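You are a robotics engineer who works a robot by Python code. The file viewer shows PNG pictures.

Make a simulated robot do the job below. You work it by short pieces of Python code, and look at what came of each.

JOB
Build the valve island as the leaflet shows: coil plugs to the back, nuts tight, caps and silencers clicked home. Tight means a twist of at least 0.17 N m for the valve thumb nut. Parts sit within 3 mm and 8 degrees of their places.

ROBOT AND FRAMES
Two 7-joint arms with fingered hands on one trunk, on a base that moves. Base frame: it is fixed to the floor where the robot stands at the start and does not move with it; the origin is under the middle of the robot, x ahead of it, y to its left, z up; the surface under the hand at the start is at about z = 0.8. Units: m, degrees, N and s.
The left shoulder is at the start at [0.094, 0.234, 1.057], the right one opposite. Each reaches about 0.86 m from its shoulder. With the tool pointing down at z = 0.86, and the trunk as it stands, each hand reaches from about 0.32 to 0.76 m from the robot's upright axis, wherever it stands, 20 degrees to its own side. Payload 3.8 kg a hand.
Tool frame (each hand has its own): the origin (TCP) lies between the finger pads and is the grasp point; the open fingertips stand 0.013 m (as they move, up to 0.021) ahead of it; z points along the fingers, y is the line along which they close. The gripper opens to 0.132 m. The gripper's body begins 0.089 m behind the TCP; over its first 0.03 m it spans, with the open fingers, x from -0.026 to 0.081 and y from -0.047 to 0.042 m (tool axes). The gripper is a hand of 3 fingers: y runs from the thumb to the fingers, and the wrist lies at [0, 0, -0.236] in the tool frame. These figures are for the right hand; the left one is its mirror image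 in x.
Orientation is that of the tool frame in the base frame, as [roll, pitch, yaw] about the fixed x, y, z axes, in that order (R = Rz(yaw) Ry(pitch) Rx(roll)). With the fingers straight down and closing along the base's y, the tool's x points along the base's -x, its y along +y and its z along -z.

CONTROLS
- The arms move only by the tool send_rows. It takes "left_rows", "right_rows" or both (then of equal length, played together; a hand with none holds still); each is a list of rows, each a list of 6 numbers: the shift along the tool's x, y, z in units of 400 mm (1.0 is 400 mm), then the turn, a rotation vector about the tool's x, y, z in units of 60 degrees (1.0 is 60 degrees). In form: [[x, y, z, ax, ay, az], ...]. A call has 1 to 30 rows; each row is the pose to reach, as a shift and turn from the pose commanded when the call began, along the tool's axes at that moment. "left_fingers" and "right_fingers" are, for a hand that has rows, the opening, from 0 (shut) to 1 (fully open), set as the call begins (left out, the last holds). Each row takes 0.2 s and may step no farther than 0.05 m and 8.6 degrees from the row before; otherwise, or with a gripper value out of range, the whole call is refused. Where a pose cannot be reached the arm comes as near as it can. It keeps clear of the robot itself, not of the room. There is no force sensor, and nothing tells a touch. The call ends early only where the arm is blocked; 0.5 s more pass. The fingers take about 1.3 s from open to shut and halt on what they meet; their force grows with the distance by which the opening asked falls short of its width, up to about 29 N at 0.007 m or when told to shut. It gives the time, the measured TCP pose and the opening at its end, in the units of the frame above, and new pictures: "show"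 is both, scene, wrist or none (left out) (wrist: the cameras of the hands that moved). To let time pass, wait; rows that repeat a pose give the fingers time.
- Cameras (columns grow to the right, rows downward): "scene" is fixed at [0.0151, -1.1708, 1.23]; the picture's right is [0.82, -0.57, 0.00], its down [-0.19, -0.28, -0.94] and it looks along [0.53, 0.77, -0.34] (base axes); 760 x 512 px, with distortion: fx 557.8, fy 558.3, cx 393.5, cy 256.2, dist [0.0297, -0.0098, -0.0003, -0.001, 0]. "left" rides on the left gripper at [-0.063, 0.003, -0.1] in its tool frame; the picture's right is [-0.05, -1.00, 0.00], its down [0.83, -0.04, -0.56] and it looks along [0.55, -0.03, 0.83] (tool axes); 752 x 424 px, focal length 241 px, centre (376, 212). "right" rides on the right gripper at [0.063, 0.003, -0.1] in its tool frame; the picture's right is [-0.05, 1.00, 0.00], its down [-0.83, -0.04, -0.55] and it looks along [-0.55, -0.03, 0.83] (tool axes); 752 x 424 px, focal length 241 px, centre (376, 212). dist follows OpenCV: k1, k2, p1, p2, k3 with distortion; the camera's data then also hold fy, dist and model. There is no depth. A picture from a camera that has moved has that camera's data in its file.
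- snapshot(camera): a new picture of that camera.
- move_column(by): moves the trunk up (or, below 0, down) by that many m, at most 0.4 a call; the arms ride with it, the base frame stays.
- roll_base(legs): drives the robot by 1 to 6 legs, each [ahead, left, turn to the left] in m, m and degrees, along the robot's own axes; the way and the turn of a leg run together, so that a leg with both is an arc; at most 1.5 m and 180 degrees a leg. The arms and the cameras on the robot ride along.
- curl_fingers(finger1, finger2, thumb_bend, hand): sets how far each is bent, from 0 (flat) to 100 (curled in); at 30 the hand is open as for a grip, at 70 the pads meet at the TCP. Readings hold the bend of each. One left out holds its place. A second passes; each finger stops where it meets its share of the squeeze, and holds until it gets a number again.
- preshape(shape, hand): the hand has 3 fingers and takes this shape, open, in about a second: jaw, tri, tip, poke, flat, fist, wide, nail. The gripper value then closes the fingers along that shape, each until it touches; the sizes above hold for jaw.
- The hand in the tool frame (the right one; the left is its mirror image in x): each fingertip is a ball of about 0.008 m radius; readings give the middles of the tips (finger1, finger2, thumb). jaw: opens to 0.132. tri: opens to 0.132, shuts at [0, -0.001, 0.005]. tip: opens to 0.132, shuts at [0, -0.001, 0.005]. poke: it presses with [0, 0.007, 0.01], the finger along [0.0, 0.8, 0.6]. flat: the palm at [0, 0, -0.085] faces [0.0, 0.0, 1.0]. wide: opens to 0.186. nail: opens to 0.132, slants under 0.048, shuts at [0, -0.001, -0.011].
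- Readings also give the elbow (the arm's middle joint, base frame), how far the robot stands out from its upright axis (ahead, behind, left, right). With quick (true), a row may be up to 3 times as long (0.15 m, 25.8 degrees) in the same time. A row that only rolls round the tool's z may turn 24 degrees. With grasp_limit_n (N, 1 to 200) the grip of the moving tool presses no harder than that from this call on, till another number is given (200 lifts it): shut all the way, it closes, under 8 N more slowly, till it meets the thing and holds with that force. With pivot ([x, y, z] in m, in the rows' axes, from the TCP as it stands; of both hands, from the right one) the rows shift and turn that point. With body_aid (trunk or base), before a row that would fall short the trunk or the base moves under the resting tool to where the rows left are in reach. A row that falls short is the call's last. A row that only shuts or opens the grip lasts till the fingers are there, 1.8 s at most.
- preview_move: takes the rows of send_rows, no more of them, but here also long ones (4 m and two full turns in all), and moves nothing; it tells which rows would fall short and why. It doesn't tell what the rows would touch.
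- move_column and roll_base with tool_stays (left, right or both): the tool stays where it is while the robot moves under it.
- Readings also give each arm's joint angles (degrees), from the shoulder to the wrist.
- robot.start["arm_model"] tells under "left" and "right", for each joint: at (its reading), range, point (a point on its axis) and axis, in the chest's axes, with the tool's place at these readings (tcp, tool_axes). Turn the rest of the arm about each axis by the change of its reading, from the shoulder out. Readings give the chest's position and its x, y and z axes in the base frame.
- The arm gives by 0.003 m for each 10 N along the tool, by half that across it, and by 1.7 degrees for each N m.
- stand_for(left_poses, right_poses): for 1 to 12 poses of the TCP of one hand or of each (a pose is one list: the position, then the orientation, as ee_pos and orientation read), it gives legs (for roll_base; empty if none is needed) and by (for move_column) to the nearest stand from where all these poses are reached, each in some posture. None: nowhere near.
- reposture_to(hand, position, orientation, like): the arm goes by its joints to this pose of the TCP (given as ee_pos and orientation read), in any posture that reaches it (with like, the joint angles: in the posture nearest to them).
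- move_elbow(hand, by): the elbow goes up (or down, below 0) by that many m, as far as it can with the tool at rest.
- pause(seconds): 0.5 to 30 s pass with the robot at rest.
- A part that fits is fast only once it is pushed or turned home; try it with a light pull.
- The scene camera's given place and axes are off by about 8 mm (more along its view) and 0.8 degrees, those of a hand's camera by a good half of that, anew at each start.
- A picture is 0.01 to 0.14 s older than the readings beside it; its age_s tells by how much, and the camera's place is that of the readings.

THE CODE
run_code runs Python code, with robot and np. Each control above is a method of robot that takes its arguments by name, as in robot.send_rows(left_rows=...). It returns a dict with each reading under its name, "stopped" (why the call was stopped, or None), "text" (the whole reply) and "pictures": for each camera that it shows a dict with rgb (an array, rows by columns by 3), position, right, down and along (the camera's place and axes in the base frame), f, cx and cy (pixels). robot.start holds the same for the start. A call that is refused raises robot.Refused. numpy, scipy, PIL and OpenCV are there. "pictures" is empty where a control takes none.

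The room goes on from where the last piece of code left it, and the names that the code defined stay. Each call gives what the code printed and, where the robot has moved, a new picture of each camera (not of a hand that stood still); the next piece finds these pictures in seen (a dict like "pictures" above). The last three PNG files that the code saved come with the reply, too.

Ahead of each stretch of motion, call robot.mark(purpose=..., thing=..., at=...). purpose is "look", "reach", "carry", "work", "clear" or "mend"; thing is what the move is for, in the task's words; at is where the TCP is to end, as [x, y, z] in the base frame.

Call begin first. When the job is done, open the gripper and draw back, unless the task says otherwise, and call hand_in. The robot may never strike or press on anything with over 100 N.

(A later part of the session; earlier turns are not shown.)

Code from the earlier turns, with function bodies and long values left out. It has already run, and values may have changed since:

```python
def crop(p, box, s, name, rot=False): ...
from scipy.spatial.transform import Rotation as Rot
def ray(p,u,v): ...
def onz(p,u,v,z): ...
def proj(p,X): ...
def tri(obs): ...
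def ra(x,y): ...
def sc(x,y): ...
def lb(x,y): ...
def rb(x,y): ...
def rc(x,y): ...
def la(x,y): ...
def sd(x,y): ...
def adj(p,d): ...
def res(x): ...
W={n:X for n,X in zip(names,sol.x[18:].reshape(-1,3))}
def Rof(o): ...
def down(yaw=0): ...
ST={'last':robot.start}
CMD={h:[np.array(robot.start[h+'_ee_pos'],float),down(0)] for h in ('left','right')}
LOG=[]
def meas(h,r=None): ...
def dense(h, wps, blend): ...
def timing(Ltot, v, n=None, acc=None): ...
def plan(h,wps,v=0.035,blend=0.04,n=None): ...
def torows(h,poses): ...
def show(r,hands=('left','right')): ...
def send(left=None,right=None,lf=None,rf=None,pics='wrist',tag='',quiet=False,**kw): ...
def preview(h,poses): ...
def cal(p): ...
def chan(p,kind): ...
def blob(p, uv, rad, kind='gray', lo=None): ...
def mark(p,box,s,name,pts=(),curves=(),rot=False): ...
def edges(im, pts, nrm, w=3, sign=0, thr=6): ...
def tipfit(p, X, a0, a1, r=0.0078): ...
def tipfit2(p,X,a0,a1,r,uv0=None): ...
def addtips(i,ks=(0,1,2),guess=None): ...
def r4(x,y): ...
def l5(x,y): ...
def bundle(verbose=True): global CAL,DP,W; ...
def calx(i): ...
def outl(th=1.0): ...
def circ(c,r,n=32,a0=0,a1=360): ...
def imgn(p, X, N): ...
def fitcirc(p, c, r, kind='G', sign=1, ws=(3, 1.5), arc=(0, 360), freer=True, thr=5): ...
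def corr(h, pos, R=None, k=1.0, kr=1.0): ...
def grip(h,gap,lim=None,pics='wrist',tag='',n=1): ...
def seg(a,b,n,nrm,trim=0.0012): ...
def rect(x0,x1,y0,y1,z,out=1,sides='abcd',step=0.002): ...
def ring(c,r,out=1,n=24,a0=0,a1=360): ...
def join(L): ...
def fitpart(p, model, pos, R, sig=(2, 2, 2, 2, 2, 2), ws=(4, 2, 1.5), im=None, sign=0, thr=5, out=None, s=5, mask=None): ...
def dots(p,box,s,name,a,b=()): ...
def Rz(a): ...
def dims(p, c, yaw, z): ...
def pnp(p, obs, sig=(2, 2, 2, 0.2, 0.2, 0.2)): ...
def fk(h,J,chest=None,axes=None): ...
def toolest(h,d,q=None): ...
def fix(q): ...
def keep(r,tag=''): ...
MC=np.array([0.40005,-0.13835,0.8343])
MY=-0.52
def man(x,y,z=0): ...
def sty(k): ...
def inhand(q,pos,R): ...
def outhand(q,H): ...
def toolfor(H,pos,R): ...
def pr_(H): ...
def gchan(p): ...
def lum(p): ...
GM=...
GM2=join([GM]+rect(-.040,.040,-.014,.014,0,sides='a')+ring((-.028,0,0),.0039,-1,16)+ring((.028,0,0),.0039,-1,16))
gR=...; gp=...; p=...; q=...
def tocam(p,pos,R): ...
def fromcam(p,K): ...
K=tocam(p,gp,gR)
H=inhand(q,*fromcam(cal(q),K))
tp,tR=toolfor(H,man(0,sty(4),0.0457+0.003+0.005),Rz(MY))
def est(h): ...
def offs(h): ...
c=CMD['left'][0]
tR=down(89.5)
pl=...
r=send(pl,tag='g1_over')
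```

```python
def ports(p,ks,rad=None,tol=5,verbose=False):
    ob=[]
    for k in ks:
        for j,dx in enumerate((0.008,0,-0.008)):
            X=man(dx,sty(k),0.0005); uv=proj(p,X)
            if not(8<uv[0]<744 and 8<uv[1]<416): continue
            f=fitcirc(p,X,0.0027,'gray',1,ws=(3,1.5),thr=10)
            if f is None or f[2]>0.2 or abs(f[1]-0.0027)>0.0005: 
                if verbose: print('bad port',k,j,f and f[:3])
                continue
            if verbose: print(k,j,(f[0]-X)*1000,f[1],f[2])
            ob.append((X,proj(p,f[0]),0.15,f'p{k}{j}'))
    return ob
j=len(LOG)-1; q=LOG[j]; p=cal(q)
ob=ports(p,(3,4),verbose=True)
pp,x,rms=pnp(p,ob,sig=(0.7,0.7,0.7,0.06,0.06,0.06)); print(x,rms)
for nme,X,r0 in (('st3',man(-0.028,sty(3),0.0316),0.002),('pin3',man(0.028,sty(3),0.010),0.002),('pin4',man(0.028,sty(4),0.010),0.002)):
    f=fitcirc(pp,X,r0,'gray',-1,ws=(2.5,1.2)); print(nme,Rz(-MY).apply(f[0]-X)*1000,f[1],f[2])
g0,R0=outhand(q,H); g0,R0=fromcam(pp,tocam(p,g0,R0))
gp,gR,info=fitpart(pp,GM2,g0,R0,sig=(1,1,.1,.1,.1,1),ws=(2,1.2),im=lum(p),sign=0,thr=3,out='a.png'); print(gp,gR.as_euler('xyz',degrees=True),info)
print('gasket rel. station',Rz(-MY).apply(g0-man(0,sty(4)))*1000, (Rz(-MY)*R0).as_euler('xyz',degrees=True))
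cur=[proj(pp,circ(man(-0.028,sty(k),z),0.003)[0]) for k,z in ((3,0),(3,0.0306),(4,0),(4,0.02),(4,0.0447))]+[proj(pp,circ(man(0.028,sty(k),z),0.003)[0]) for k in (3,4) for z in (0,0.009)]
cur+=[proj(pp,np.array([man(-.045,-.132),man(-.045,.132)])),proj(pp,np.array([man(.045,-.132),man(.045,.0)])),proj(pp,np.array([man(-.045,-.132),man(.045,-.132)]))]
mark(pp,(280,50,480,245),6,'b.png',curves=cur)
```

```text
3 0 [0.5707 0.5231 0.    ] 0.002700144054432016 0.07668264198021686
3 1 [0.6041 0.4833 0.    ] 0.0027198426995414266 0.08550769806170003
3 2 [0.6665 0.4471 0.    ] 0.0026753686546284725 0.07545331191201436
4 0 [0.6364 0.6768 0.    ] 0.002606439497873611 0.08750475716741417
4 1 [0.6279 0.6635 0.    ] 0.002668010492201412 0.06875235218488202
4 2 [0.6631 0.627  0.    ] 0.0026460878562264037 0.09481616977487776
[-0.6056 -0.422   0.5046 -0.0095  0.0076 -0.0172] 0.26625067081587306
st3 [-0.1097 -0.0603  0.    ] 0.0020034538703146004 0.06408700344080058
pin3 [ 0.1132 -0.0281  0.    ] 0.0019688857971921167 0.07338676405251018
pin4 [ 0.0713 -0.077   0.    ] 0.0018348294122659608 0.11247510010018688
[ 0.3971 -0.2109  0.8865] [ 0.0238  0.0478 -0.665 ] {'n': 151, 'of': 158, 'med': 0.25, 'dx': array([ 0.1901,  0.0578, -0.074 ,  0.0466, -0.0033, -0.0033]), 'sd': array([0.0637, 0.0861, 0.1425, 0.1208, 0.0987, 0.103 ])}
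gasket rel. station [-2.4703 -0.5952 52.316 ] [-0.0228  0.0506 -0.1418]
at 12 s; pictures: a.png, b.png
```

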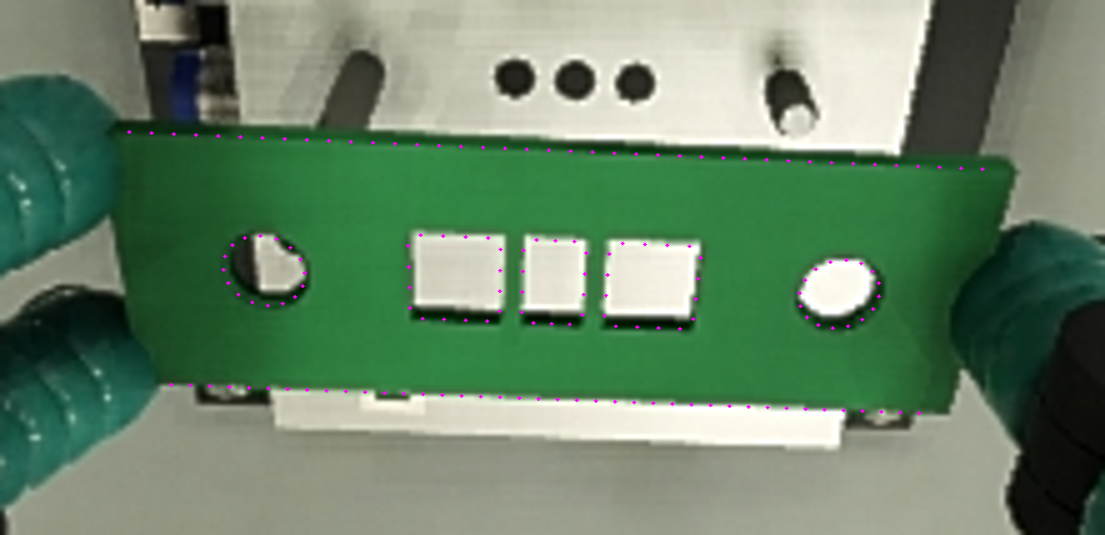

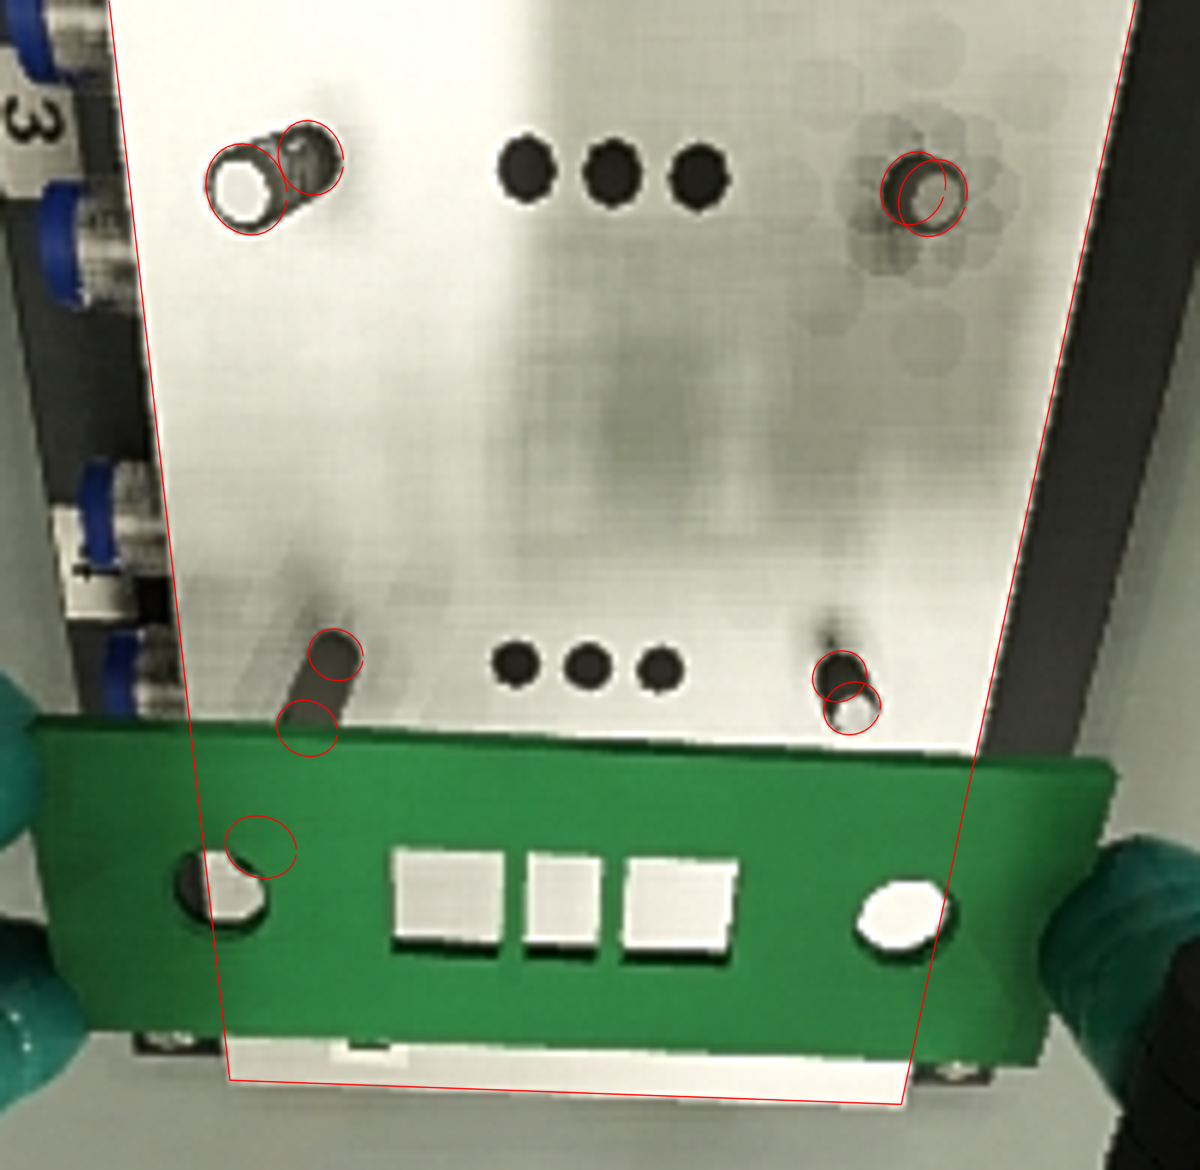

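```python
def rel(h,steps,dyaw=0):
    # list of base-frame offsets (mm) from the commanded pose -> poses
    p0,R0=CMD[h]; return [(p0+np.array(s[:3],float)/1000,Rz(s[3] if len(s)>3 else dyaw)*R0) for s in steps]
def gmeas(k,ks,out='a.png'):
    q=LOG[-1]; p=cal(q); ob=ports(p,ks)
    pp,x,rms=pnp(p,ob,sig=(0.7,0.7,0.7,0.06,0.06,0.06)); print('pnp',len(ob),x,rms)
    g0,R0=outhand(q,H); g0,R0=fromcam(pp,tocam(p,g0,R0))
    gp,gR,info=fitpart(pp,GM2,g0,R0,sig=(1,1,.1,.1,.1,1),ws=(2,1.2),im=lum(p),sign=0,thr=3,out=out); print('slip',info['dx'],info['med'])
    e=Rz(-MY).apply(gp-man(0,sty(k)))*1000; a=(Rz(-MY)*gR).as_euler('xyz',degrees=True); print('gasket rel. station',e,a)
    return e,a
r=send(rel('left',[(1.5,0.4,-0.3),(2.3,0.55,-1),(2.3,0.55,-2.5),(2.3,0.55,-5),(2.3,0.55,-8),(2.3,0.55,-11)],0.14),tag='g1_on')
e,a=gmeas(4,(3,4))
```

```text
left pos [ 0.3999 -0.2109  0.883 ] ori [179.9, 0.1, -90.6] err mm [ 0.7 -0.5  2. ] deg [ 0.1   0.1  -0.24] gap 0.0769 J [136.4, 7.8, -80.7, 69.9, -74.8, 86.7, 90.0]
t 13.3 stopped None chest [0.0461, -0.0001, 1.0485]
pnp 6 [-0.9019 -0.3152  0.1005 -0.0064  0.0089 -0.0131] 0.2356974234342792
slip [ 0.0704  0.0219  0.0133 -0.0052  0.0129  0.0705] 0.25
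gasket rel. station [ 0.6965  0.1453 45.5271] [-0.1468  0.0605 -0.0822]
at 13 s; pictures: scene, left, a.png
```

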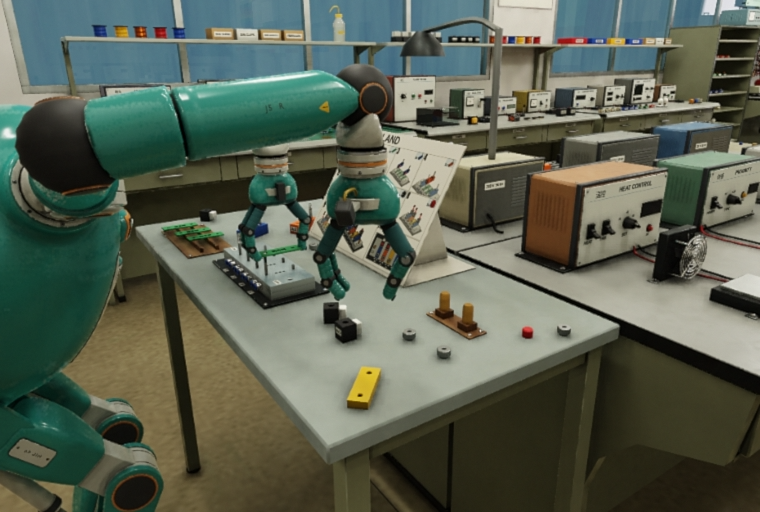

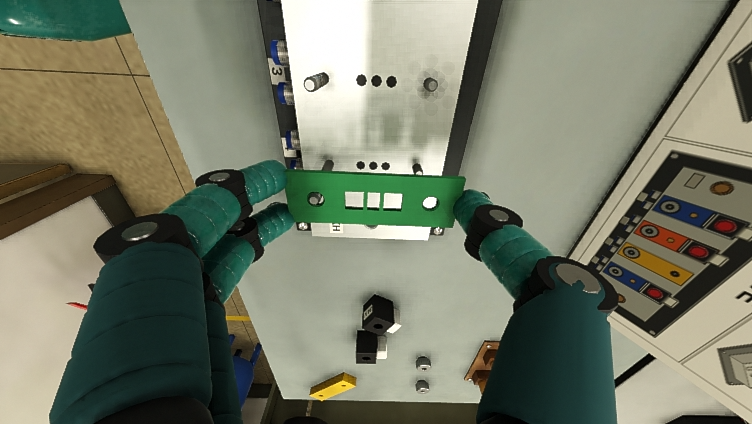

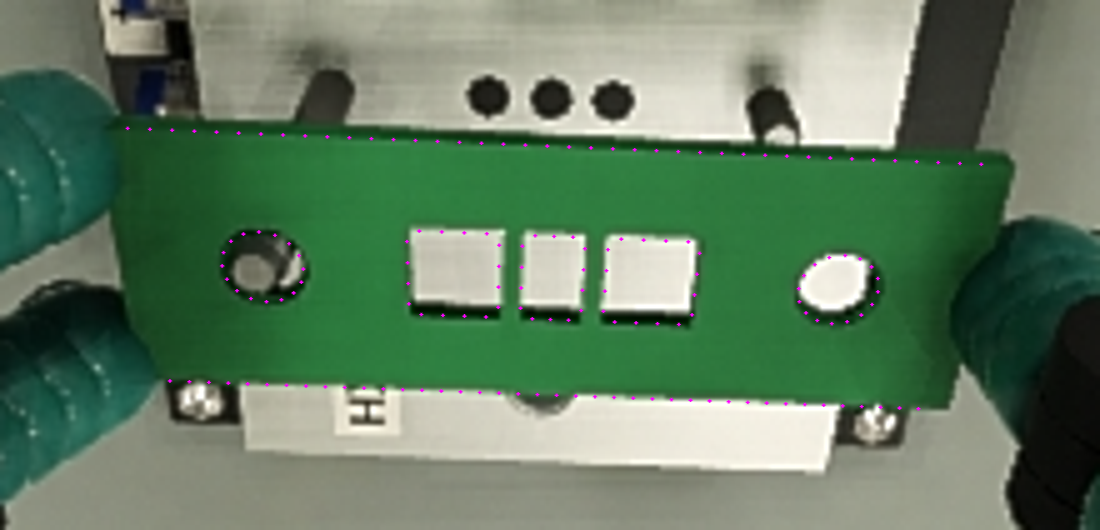

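```python
def snap(h,tag='snap'):
    s=robot.snapshot(camera=h); keep(s,tag); return LOG[-1]
print(LOG[-1]['position0'],seen['left']['position'])
q=snap('left'); print(q['position0'])
e,a=gmeas(4,(3,4))
```

```text
[ 0.3953 -0.1495  0.9825] [ 0.3953 -0.1495  0.9825]
[ 0.3953 -0.1495  0.9825]
pnp 6 [-0.9032 -0.3159  0.0993 -0.0063  0.0089 -0.0133] 0.23516291000859552
slip [ 0.0695  0.0228  0.014  -0.0055  0.0135  0.0663] 0.25
gasket rel. station [ 0.6941  0.1456 45.5266] [-0.1471  0.061  -0.0867]
at 13 s; pictures: a.png
```

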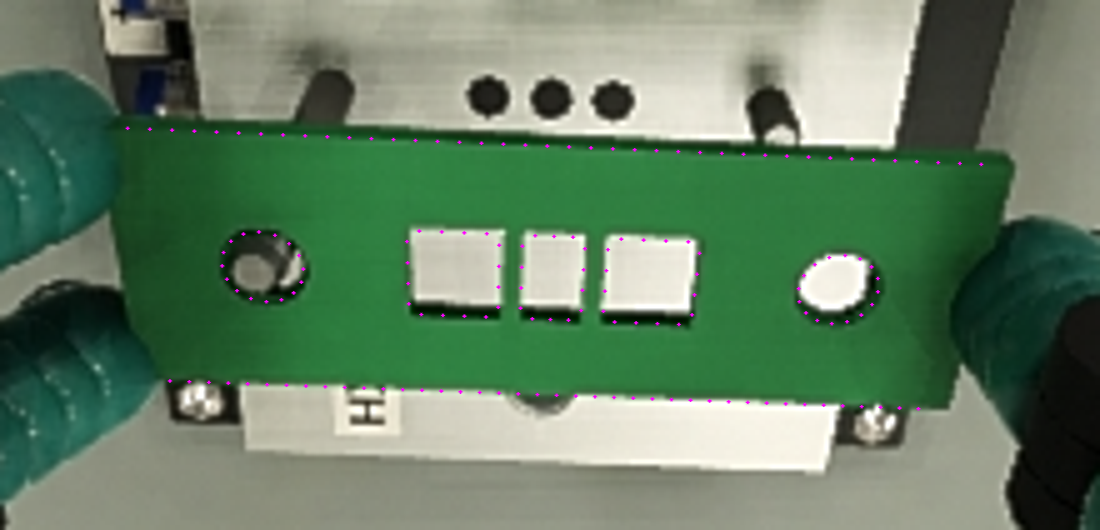

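```python
r=send(rel('left',[(-0.4,-0.1,-3),(-0.5,-0.1,-10),(-0.5,-0.1,-19),(-0.5,-0.1,-27),(-0.5,-0.1,-31.5),(-0.5,-0.1,-34)]),tag='g1_down')
print(offs('left'))
e,a=gmeas(4,(3,))
```

```text
left pos [ 0.399  -0.2111  0.8481] ori [179.9, 0.1, -90.6] err mm [ 0.3 -0.6  1.1] deg [ 0.1   0.1  -0.24] gap 0.0769 J [133.6, 6.9, -82.9, 70.8, -77.0, 83.9, 90.7]
t 14.8 stopped None chest [0.0461, -0.0001, 1.0485]
(array([-0.2731, -0.4297,  1.5355]), array([ 0.123 ,  0.1109, -0.2521]))
pnp 3 [-0.3992 -0.2858  0.0625 -0.0039  0.0043 -0.0079] 0.2593495034969964
slip [ 0.212   0.0952  0.0154  0.0188 -0.0034  0.0628] 0.2
gasket rel. station [ 0.8463  0.0026 12.0269] [-0.0303 -0.0388 -0.1297]
at 15 s; pictures: scene, left, a.png
```

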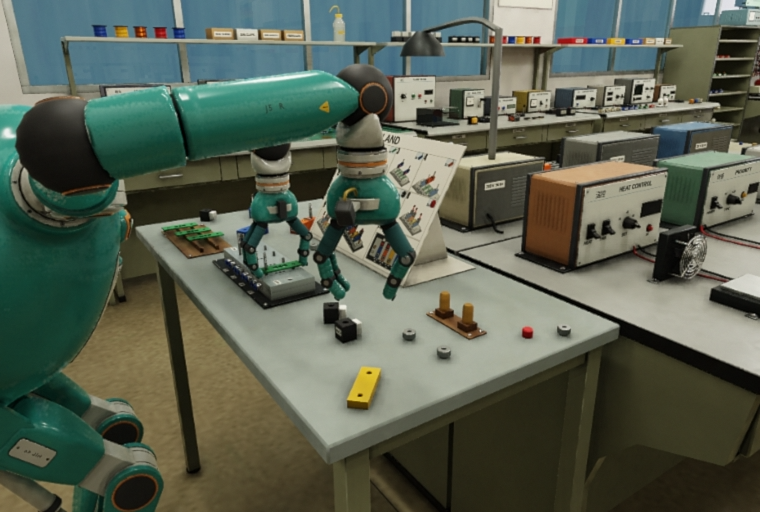

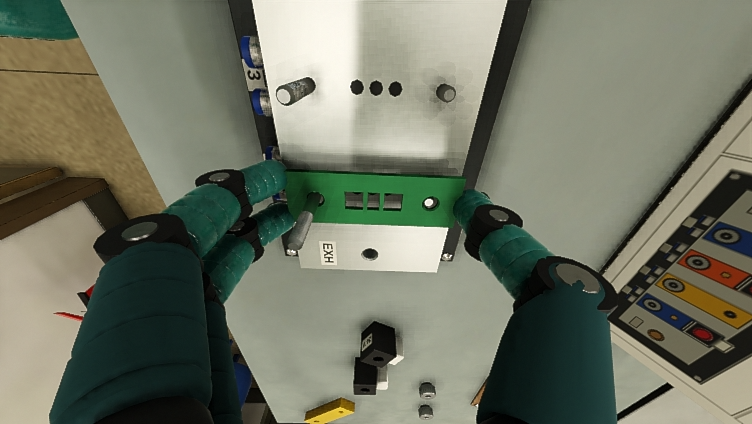

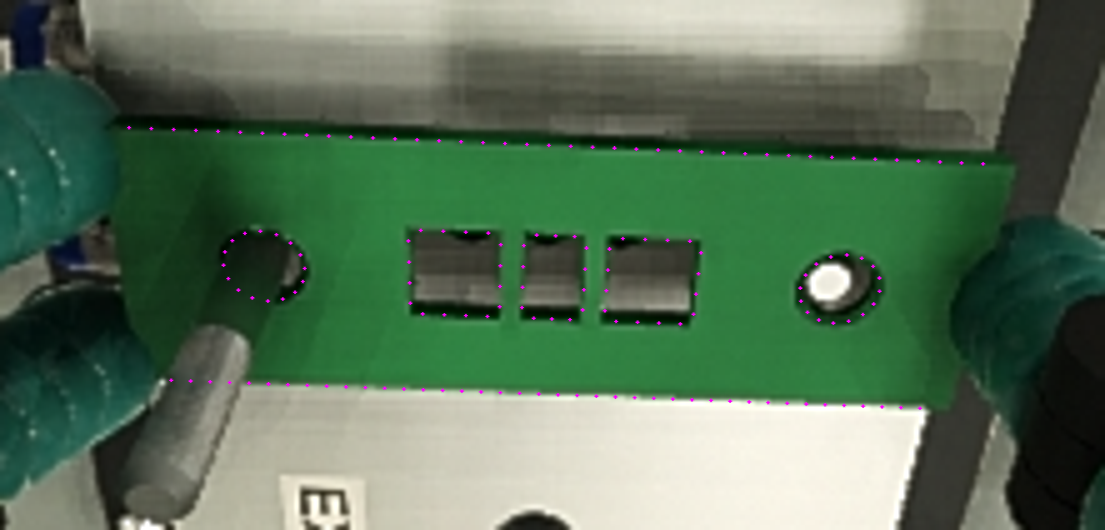

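```python
r=send(rel('left',[(-0.6,0,-1.5),(-0.7,0,-2.7)]),pics=None)
robot.mark(purpose='clear',thing='gasket 1',at=[float(v) for v in CMD['left'][0]])
r=grip('left',0.100,tag='g1_rel')
def gseat(k,ks,out='a.png'):
    q=LOG[-1]; p=cal(q); ob=ports(p,ks)
    pp,x,rms=pnp(p,ob,sig=(0.7,0.7,0.7,0.06,0.06,0.06)) if ob else (p,0,0)
    gp,gR,info=fitpart(pp,GM2,man(0,sty(k),0.003),Rz(MY),sig=(1,1,1,.3,.3,1),ws=(3,2,1.2),im=lum(p),sign=0,thr=3,out=out)
    print('seated rel. station',Rz(-MY).apply(gp-man(0,sty(k)))*1000,(Rz(-MY)*gR).as_euler('xyz',degrees=True),info['med'])
gseat(4,(3,))
```

```text
left pos [ 0.3989 -0.2111  0.8463] ori [179.9, 0.0, -90.7] err mm [ 0.9 -0.6  2. ] deg [ 0.    0.1  -0.34] gap 0.0774 J [133.3, 6.9, -83.1, 71.0, -77.2, 83.6, 90.8]
t 15.5 stopped None chest [0.0462, -0.0001, 1.0485]
left pos [ 0.399  -0.211   0.8464] ori [179.8, 0.1, -90.6] err mm [ 1.  -0.5  2.1] deg [ 0.1   0.2  -0.24] gap 0.0988 J [133.3, 6.9, -83.1, 71.0, -77.2, 83.6, 90.8]
t 16.9 stopped None chest [0.0461, -0.0001, 1.0485]
seated rel. station [0.3305 0.5845 3.3109] [-4.1736  0.1399 -0.5654] 0.25
at 17 s; pictures: scene, left, a.png
```

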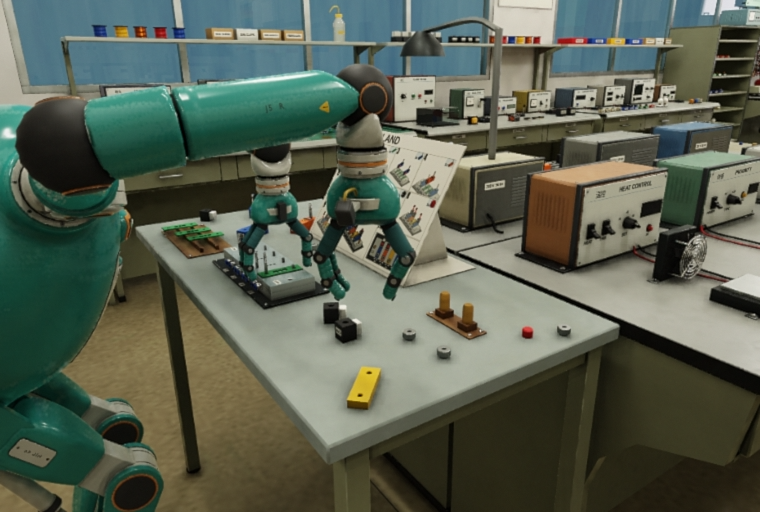

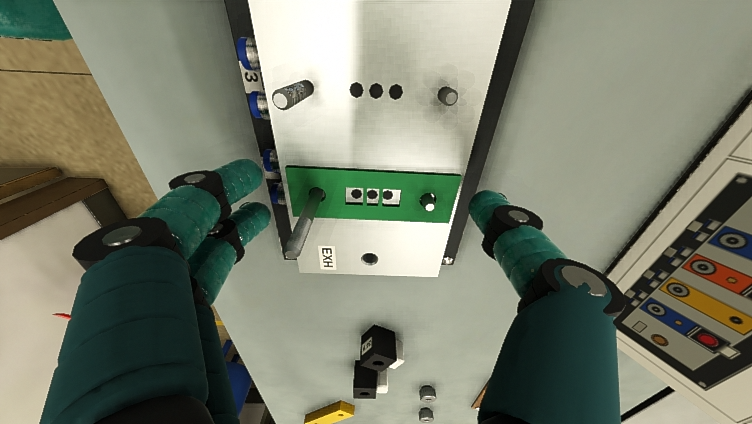

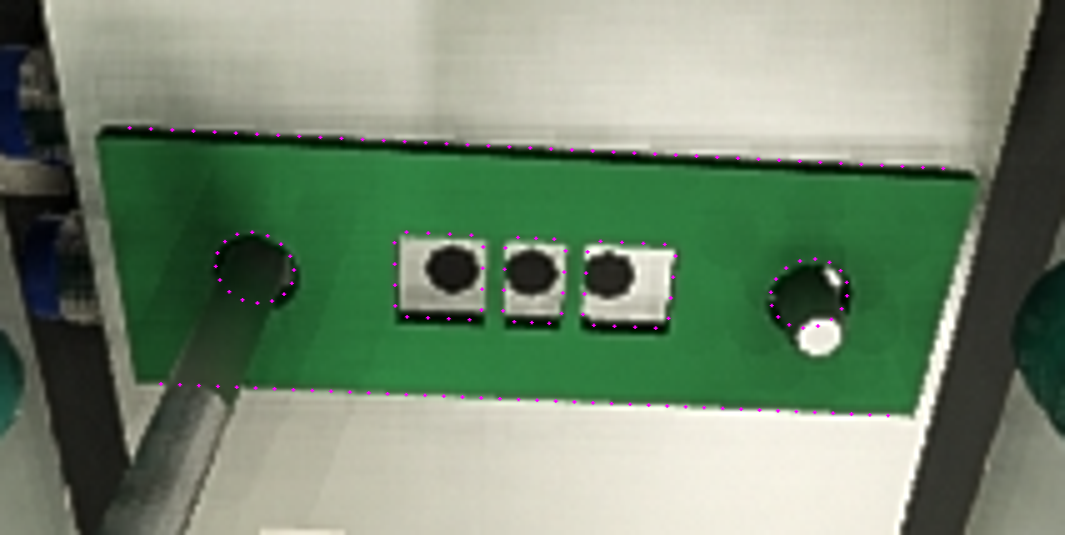

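```python
def timing(Ltot,v,n=None,acc=None,soft=True):
    def prof(n):
        up=np.minimum(np.arange(1,n+1)/2.5,1)*v
        tail=np.array([0.002,0.004,0.008,0.014,0.022,0.032,0.044]+[1]*40)[:n][::-1] if soft else np.arange(n,0,-1)/2.5*v
        return np.minimum(np.minimum(up,tail),v)
    if n is None:
        n=1
        while prof(n).sum()<Ltot and n<30: n+=1
    w=prof(n); return np.cumsum(w)/w.sum()
GK={2:((0.3674,0.1625),-0.6),3:((0.3533,0.2194),-0.55),4:((0.3397,0.284),-0.3)}
print(W['g3f'],W['g3b'],W['g4f'],W['g4b'])
def gfetch(n,zlift=0.875):
    (x,y),yaw=GK[n]; c=CMD['left'][0]
    robot.mark(purpose='reach',thing=f'gasket {n}',at=[x,y,0.822])
    pl=plan('left',[((c[0],c[1],zlift),),((c[0]-0.002,-0.02,zlift+0.005),),((x,y+0.0015,zlift-0.003),down(90+yaw)),((x,y+0.0015,0.837),)],v=0.04,blend=[0.02,0.04,0.025])
    r=send(pl,tag=f'g{n}_pre'); print(len(pl),offs('left'))
    q=LOG[-1]; p=cal(q)
    gp,gR,info=fitpart(p,GM2,(x,y,0.8193),Rz(yaw),sig=(2,2,1,.1,.1,2),ws=(4,2,1.2),im=lum(p),sign=0,thr=3,out='a.png'); print(gp,gR.as_euler('xyz',degrees=True),info['med'])
    print('gasket - tool',(gp-q['tool'][0])*1000, q['tool'][1].as_euler('xyz',degrees=True))
    return gp,gR
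gp,gR=gfetch(2)
```

```text
[0.3254 0.2193 0.8193] [0.3813 0.2189 0.8192] [0.3118 0.2838 0.8193] [0.368  0.2838 0.8192]
left pos [0.368  0.1636 0.8387] ori [-179.9, -0.2, -90.8] err mm [ 0.6 -0.4  1.7] deg [-0.2 -0.1 -0.2] gap 0.0989 J [119.4, 76.4, -83.0, 137.1, -82.7, 79.8, 85.8]
t 20.5 stopped None chest [0.0463, -0.0005, 1.0474]
16 (array([ 0.0629, -0.5655,  1.2998]), array([-0.1692, -0.0779, -0.1349]))
[0.3675 0.1626 0.8191] [-0.4344 -0.009  -0.4694] 0.21
gasket - tool [ -0.0175  -0.9116 -19.102 ] [-179.9387   -0.1376  -90.7387]
at 21 s; pictures: scene, left, a.png
```

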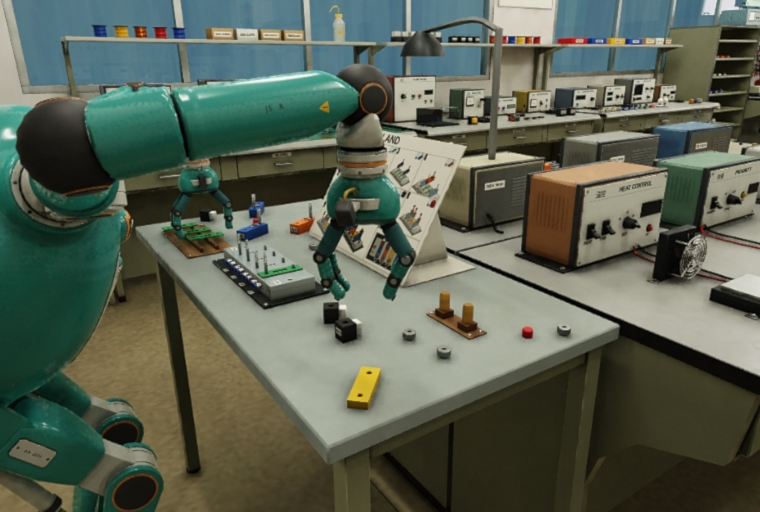

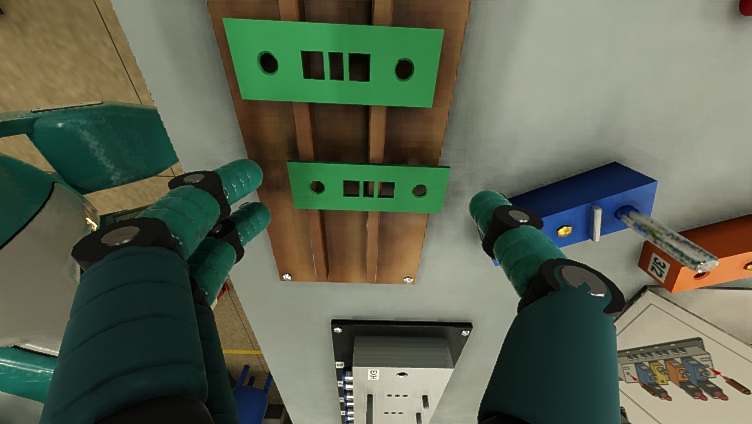

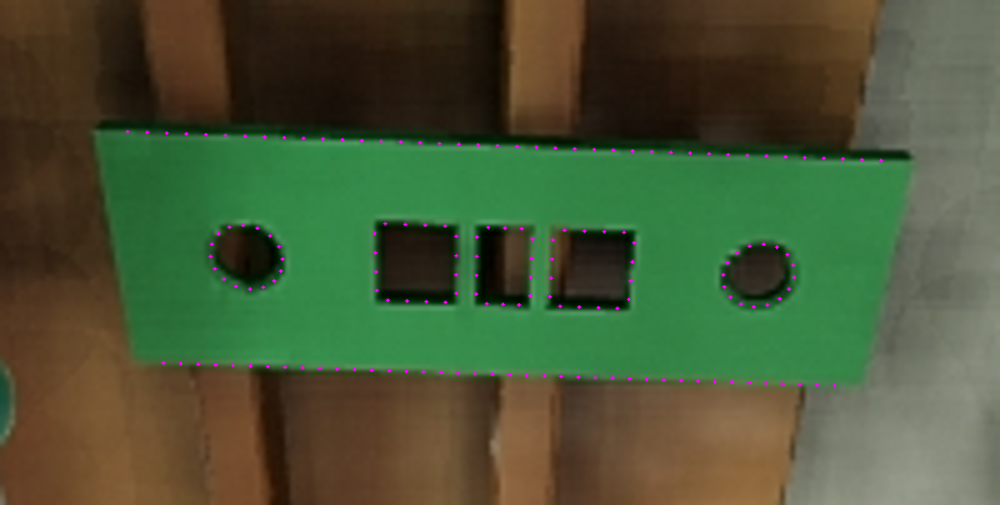

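```python
def gpick(n,gp,gR):
    global H
    q=LOG[-1]; d=(gp-q['tool'][0])*1000+[-1.5,0,3.2]
    send(plan('left',[(CMD['left'][0]+d/1000,)],v=0.01),pics=None)
    grip('left',0,10,tag=f'g{n}_grip')
    q=LOG[-1]; p=cal(q)
    g2,R2,info=fitpart(p,GM2,gp,gR,sig=(2,2,.5,.05,.05,2),ws=(4,2,1.2),im=lum(p),sign=0,thr=3,out='b.png'); print(g2,info['med'])
    R2=Rz(R2.as_euler('xyz',degrees=True)[2])
    H=inhand(q,g2,R2); print('in hand',pr_(H),q['rd']['left_finger_gap'],q['rd']['left_fingertips'])
    return info['med']<0.35 and q['rd']['left_finger_gap']>0.072
STUD={1:0.0457,2:0.0457,3:0.0316,4:0.0457}
def gcarry(n,k):
    tp,tR=toolfor(H,man(0,sty(k),STUD[k]+0.003+0.006),Rz(MY)); tR=down(tR.as_euler('xyz',degrees=True)[2]+180)
    tp=tp-[0,-0.0005,0.0013]
    robot.mark(purpose='carry',thing=f'gasket {n} to station {k}',at=[float(tp[0]),float(tp[1]),0.846])
    c=CMD['left'][0]
    pl=plan('left',[((c[0],c[1],0.91),tR),((tp[0],tp[1],0.912),),(tp,)],v=0.038,blend=[0.05,0.015])
    send(pl,tag=f'g{n}_over'); print(len(pl),offs('left'))
if gpick(2,gp,gR):
    gcarry(2,3); e,a=gmeas(3,(2,3))
```

```text
left pos [0.3661 0.1629 0.8221] ori [-179.9, -0.2, -90.8] err mm [ 0.2 -0.2  1. ] deg [-0.2 -0.1 -0.2] gap 0.0989 J [117.1, 75.2, -85.1, 137.4, -86.4, 77.9, 86.9]
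t 21.6 stopped None chest [0.0458, -0.0001, 1.0527]
left pos [0.3661 0.163  0.8224] ori [-179.9, -0.2, -90.8] err mm [ 0.2 -0.1  1.3] deg [-0.2 -0.1 -0.2] gap 0.0775 J [117.1, 75.3, -85.1, 137.4, -86.4, 77.9, 86.9]
t 22.9 stopped None chest [0.0458, -0.0001, 1.0527]
[0.3691 0.1626 0.8198] 0.23
in hand (array([ 0.45, -3.51,  2.78]), array([-179.85,   -0.04,  -89.86])) 0.0775 [[-0.0125, 0.0452, 0.0053], [0.0112, 0.0443, 0.0054], [0.0004, -0.0518, 0.0043]]
left pos [ 0.3965 -0.1603  0.8784] ori [179.8, 0.0, -90.3] err mm [0.2 1.1 2. ] deg [0.   0.2  0.08] gap 0.0763 J [135.5, 17.5, -82.5, 84.3, -74.3, 83.8, 94.4]
t 26.4 stopped None chest [0.0466, 0.0007, 1.0475]
16 (array([-0.3299,  1.1982,  1.7199]), array([-0.0247,  0.1842,  0.0779]))
pnp 3 [-0.7409 -0.2587 -0.2005 -0.004   0.0092 -0.0035] 0.27908787165687016
slip [ 0.0854  0.0886  0.0261 -0.1485 -0.0099 -0.0829] 0.28
gasket rel. station [-1.173   1.1313 40.6208] [ 0.0393  0.2046 -0.0438]
at 26 s; pictures: scene, left, b.png, a.png
```

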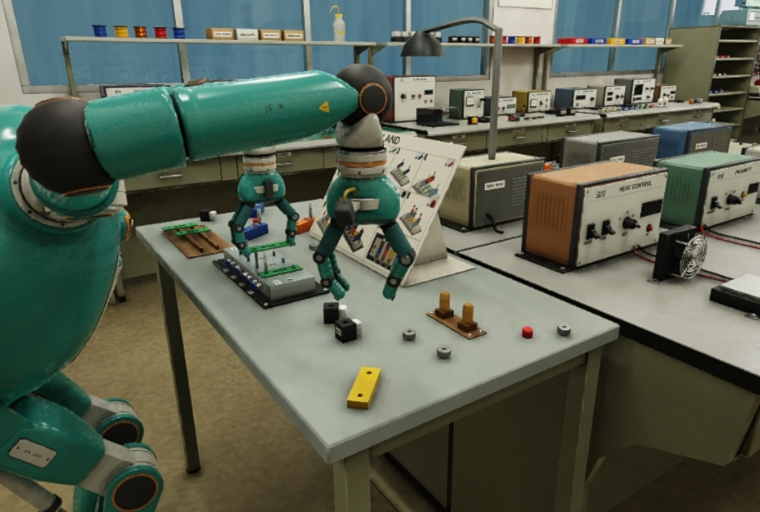

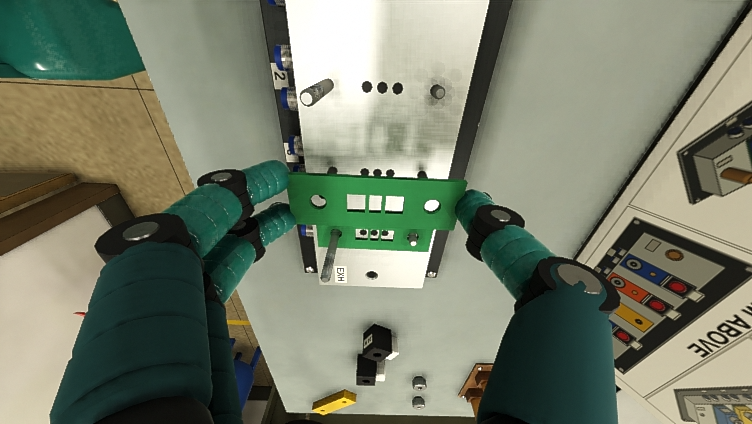

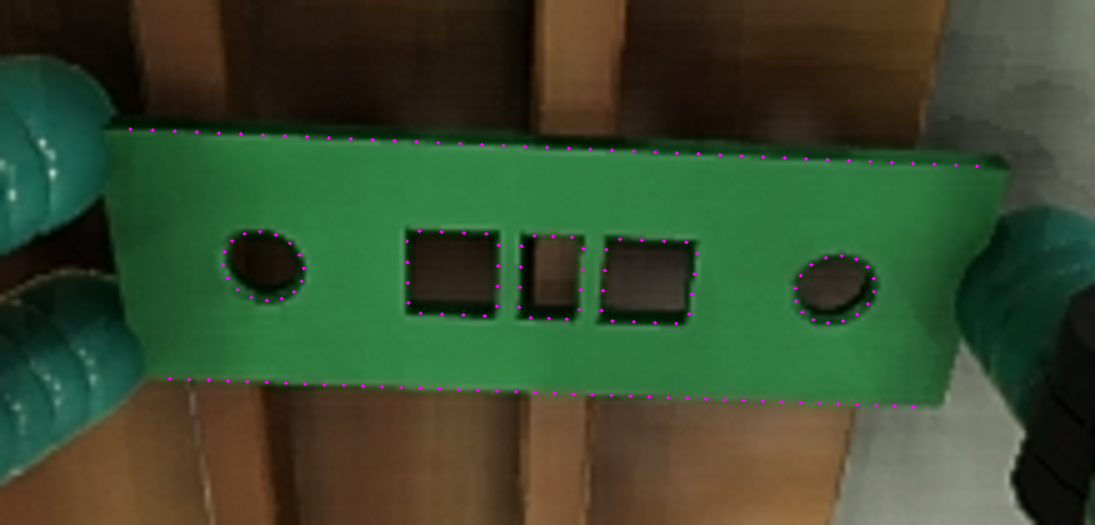

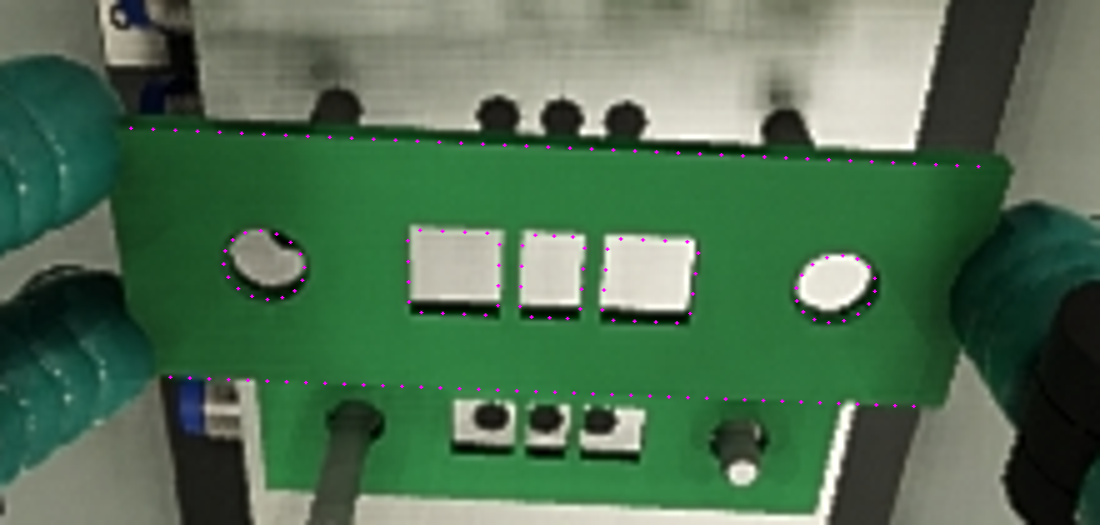

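```python
def insert(h,e,dyaw,z_end,z_tip,tag,slow=0.0,pics='wrist'):
    # e: part offset (mm) in manifold axes; descend so that part z reaches z_end; the stud's tip is met at z_tip
    d=Rz(MY).apply([-e[0],-e[1],0]); D=e[2]-z_end; free=e[2]-z_tip
    zs=[min(0.8,free*0.15),free*0.45,free*0.85,free+2,free+6]
    while zs[-1]<D-14: zs.append(zs[-1]+min(9,(D-6-zs[-1])))
    zs=[z for z in zs if z<D-6]+[D-5,D-1.8,D]
    zs=sorted(zs)
    st=[(d[0]*(0.7 if i==0 else 1),d[1]*(0.7 if i==0 else 1),-z) for i,z in enumerate(zs)]
    return send(**{h:rel(h,st,dyaw)},tag=tag,pics=pics)
insert('left',e,-a[2],10.0,STUD[3]*1000+3,'g2_down'); print(offs('left'))
e,a=gmeas(3,(2,))
```

```text
left pos [ 0.3981 -0.1628  0.8473] ori [179.8, 0.0, -90.2] err mm [ 0.6 -0.3  1.5] deg [0.   0.2  0.13] gap 0.0765 J [133.0, 16.4, -84.6, 84.3, -76.7, 81.4, 94.7]
t 28.5 stopped None chest [0.0465, 0.0007, 1.0475]
(array([0.4528, 0.6788, 1.4428]), array([0.0089, 0.1883, 0.1337]))
pnp 3 [-1.0381 -0.4277  0.2269 -0.0055  0.0079 -0.0047] 0.20905220601618205
slip [-0.0322  0.1804  0.0122 -0.0111 -0.0159 -0.1661] 0.22
gasket rel. station [ 0.5214 -0.4469 10.1112] [ 0.1565  0.1954 -0.0512]
at 29 s; pictures: scene, left, a.png
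```

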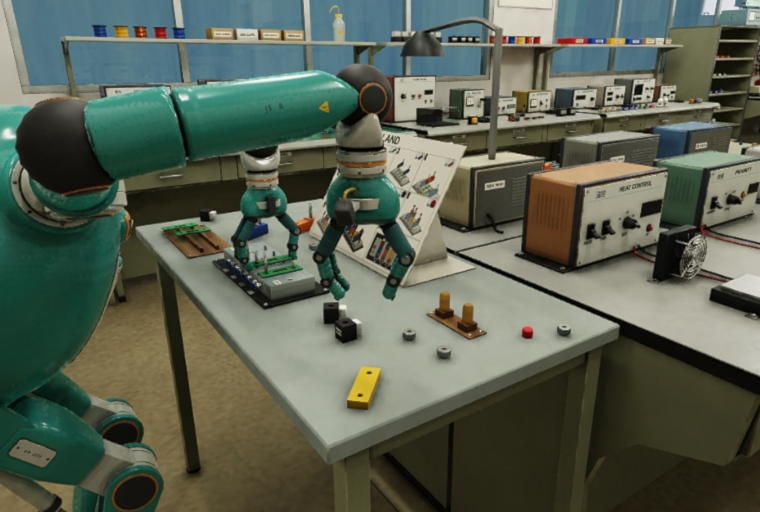

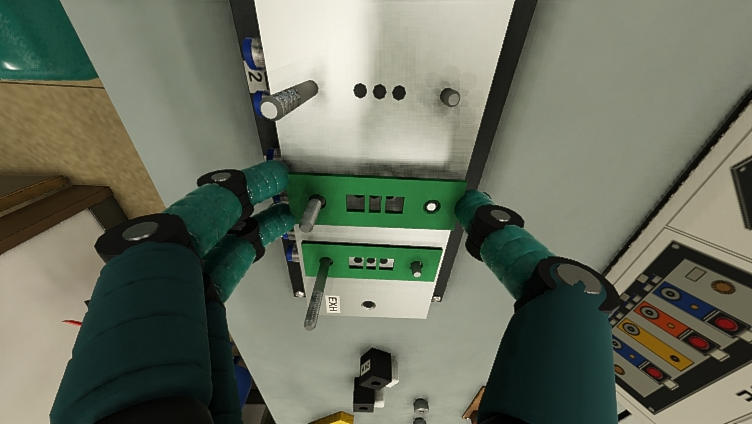

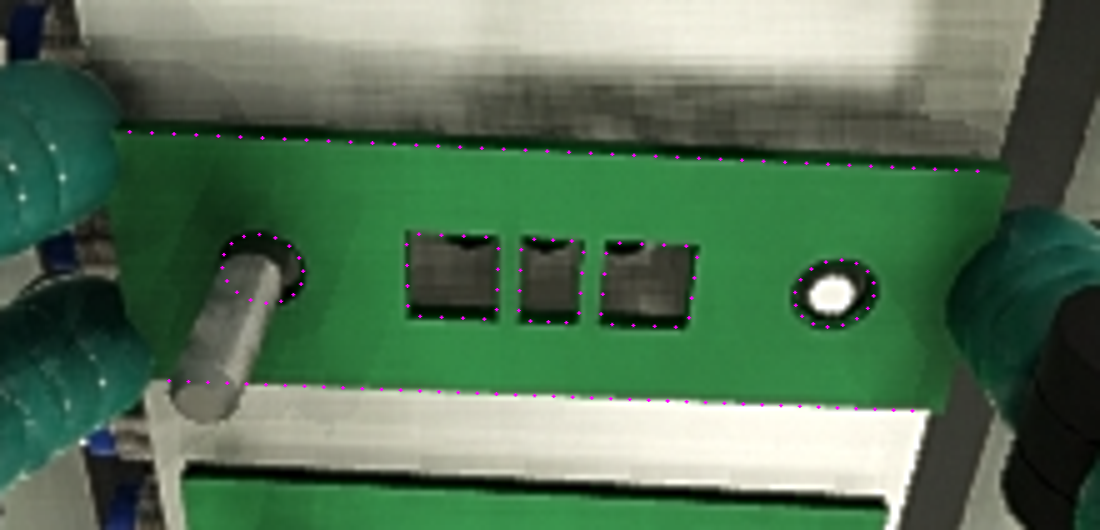

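```python
GM3=join([GM]+ring((-.028,0,0),.0039,-1,16)+ring((.028,0,0),.0039,-1,16))
def gseat(k,ks,out='c.png'):
    q=LOG[-1]; p=cal(q); ob=ports(p,ks)
    pp,x,rms=pnp(p,ob,sig=(0.7,0.7,0.7,0.06,0.06,0.06)) if ob else (p,0,0)
    gp,gR,info=fitpart(pp,GM3,man(0,sty(k),0.003),Rz(MY),sig=(1,1,1,.3,.3,1),ws=(2,1.2),im=lum(p),sign=0,thr=3,out=out)
    e=Rz(-MY).apply(gp-man(0,sty(k)))*1000
    print('seated rel. station',e,(Rz(-MY)*gR).as_euler('xyz',degrees=True),info['med']); return abs(e[2]-3)<1.2 and info['med']<0.35
def grel(n,k,ks):
    robot.mark(purpose='clear',thing=f'gasket {n}',at=[float(v) for v in CMD['left'][0]])
    grip('left',0.100,tag=f'g{n}_rel'); return gseat(k,ks)
if grel(2,3,(2,)):
    gp,gR=gfetch(3)
    if gpick(3,gp,gR):
        gcarry(3,2); e,a=gmeas(2,(1,2))
```

```text
left pos [ 0.3982 -0.1629  0.8475] ori [179.8, 0.0, -90.2] err mm [ 0.7 -0.4  1.7] deg [0.   0.2  0.13] gap 0.0997 J [133.0, 16.4, -84.6, 84.3, -76.7, 81.4, 94.7]
t 29.9 stopped None chest [0.0465, 0.0007, 1.0475]
seated rel. station [0.0203 0.7778 3.1727] [-0.2719  0.1117 -0.1093] 0.39
at 30 s; pictures: scene, left, c.png
```

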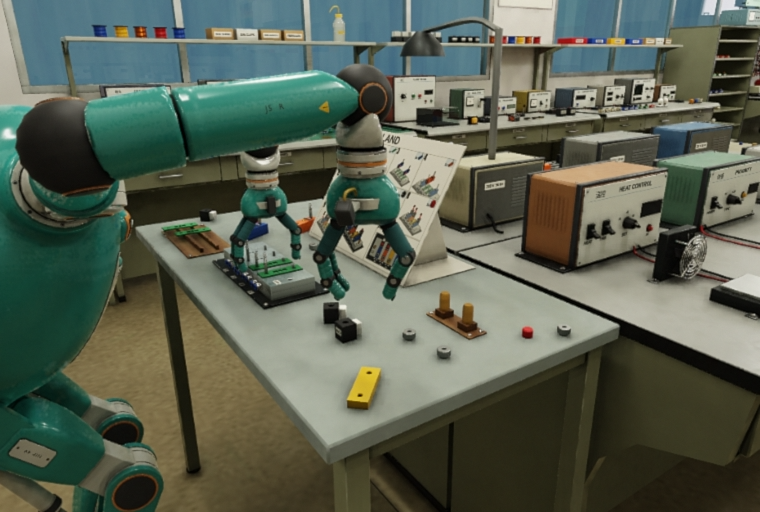

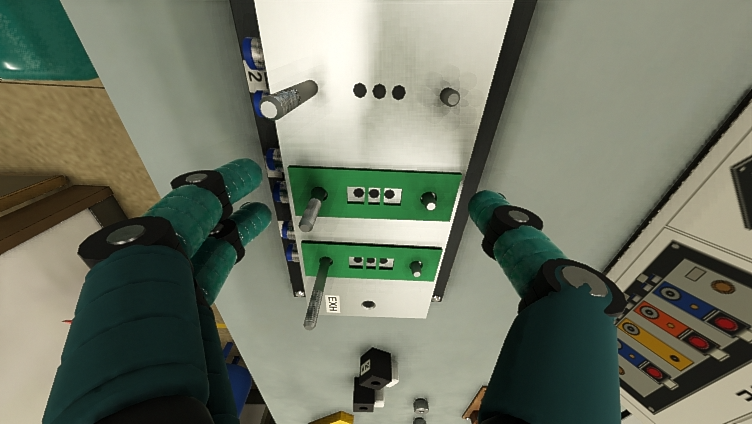

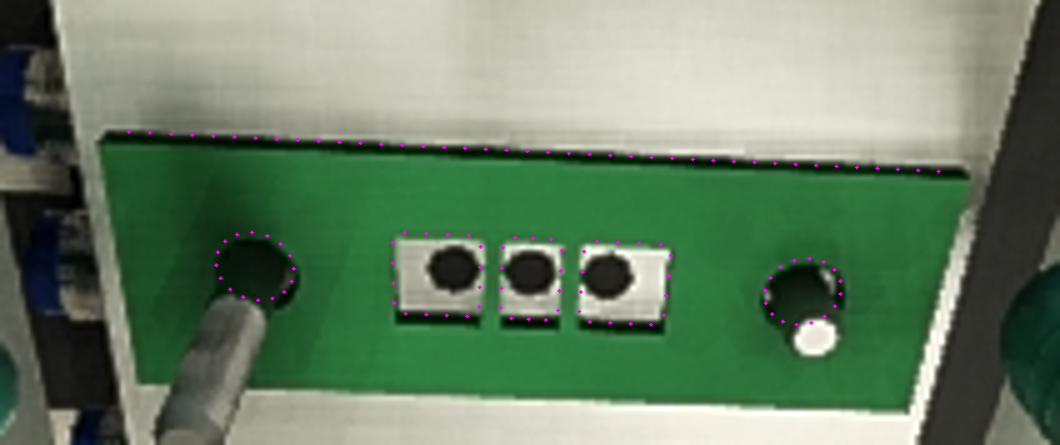

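```python
GM3=join(rect(-.040,.040,-.014,.014,0,sides='a')+rect(-.014,-.0052,-.0047,.0047,0,-1,sides='bcd')+rect(-.003,.003,-.0047,.0047,0,-1,sides='bcd')+rect(.0052,.014,-.0047,.0047,0,-1,sides='bcd')+rect(-.042,.042,-.013,.012,0,sides='cd'))
print(gseat(3,(2,)))
gp,gR=gfetch(3)
if gpick(3,gp,gR):
    gcarry(3,2); e,a=gmeas(2,(1,2))
```

```text
seated rel. station [0.1516 0.0057 3.2447] [-0.2421 -0.0098  0.4211] 0.2
True
left pos [0.3535 0.221  0.8384] ori [179.9, 0.0, -90.3] err mm [0.2 0.1 1.4] deg [0.   0.1  0.25] gap 0.0998 J [118.9, 89.3, -86.5, 141.6, -82.9, 77.8, 77.2]
t 33.7 stopped None chest [0.0456, -0.0007, 1.0514]
16 (array([-0.4658,  0.0437,  1.5828]), array([0.0172, 0.1071, 0.2492]))
[0.3532 0.219  0.8201] [-0.0571 -0.0115 -0.504 ] 0.21
gasket - tool [  0.4767  -1.976  -18.1614] [179.8546   0.0071 -90.2838]
left pos [0.3521 0.2186 0.8235] ori [179.8, 0.0, -90.3] err mm [-0.2 -0.3  1.5] deg [0.   0.2  0.25] gap 0.0998 J [116.8, 88.0, -87.4, 141.8, -85.9, 76.5, 78.6]
t 34.9 stopped None chest [0.0455, -0.0007, 1.0514]
left pos [0.3523 0.2187 0.8237] ori [179.8, 0.0, -90.2] err mm [ 0.  -0.2  1.7] deg [0.   0.2  0.35] gap 0.078 J [116.8, 88.0, -87.4, 141.8, -85.8, 76.4, 78.6]
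t 36.2 stopped None chest [0.0456, -0.0007, 1.0514]
[0.3551 0.2191 0.8201] 0.18
in hand (array([-0.77, -3.4 ,  2.98]), array([179.99,   0.21, -90.83])) 0.078 [[-0.0121, 0.0452, 0.0044], [0.0121, 0.0454, 0.0055], [0.0005, -0.0536, 0.004]]
left pos [ 0.3964 -0.1156  0.891 ] ori [-179.9, -0.1, -91.4] err mm [-0.5 -1.1  0.3] deg [-0.1  -0.1  -0.05] gap 0.0364 J [137.0, 26.2, -83.8, 93.9, -72.0, 82.4, 94.2]
t 39.9 stopped None chest [0.0472, 0.0005, 1.0481]
16 (array([-0.0041, -0.5834,  1.2963]), array([-0.0752, -0.0572,  0.005 ]))
pnp 4 [-0.4482 -0.5781  0.578  -0.0129  0.0081  0.0163] 0.29283198359338186
slip [ 0.2195  0.4905  0.0464 -0.0463  0.0245  0.1602] 0.48
gasket rel. station [-0.6315 -0.244  55.2535] [-0.0809 -0.1823  0.2325]
at 40 s; pictures: scene, left, c.png, b.png, a.png
```

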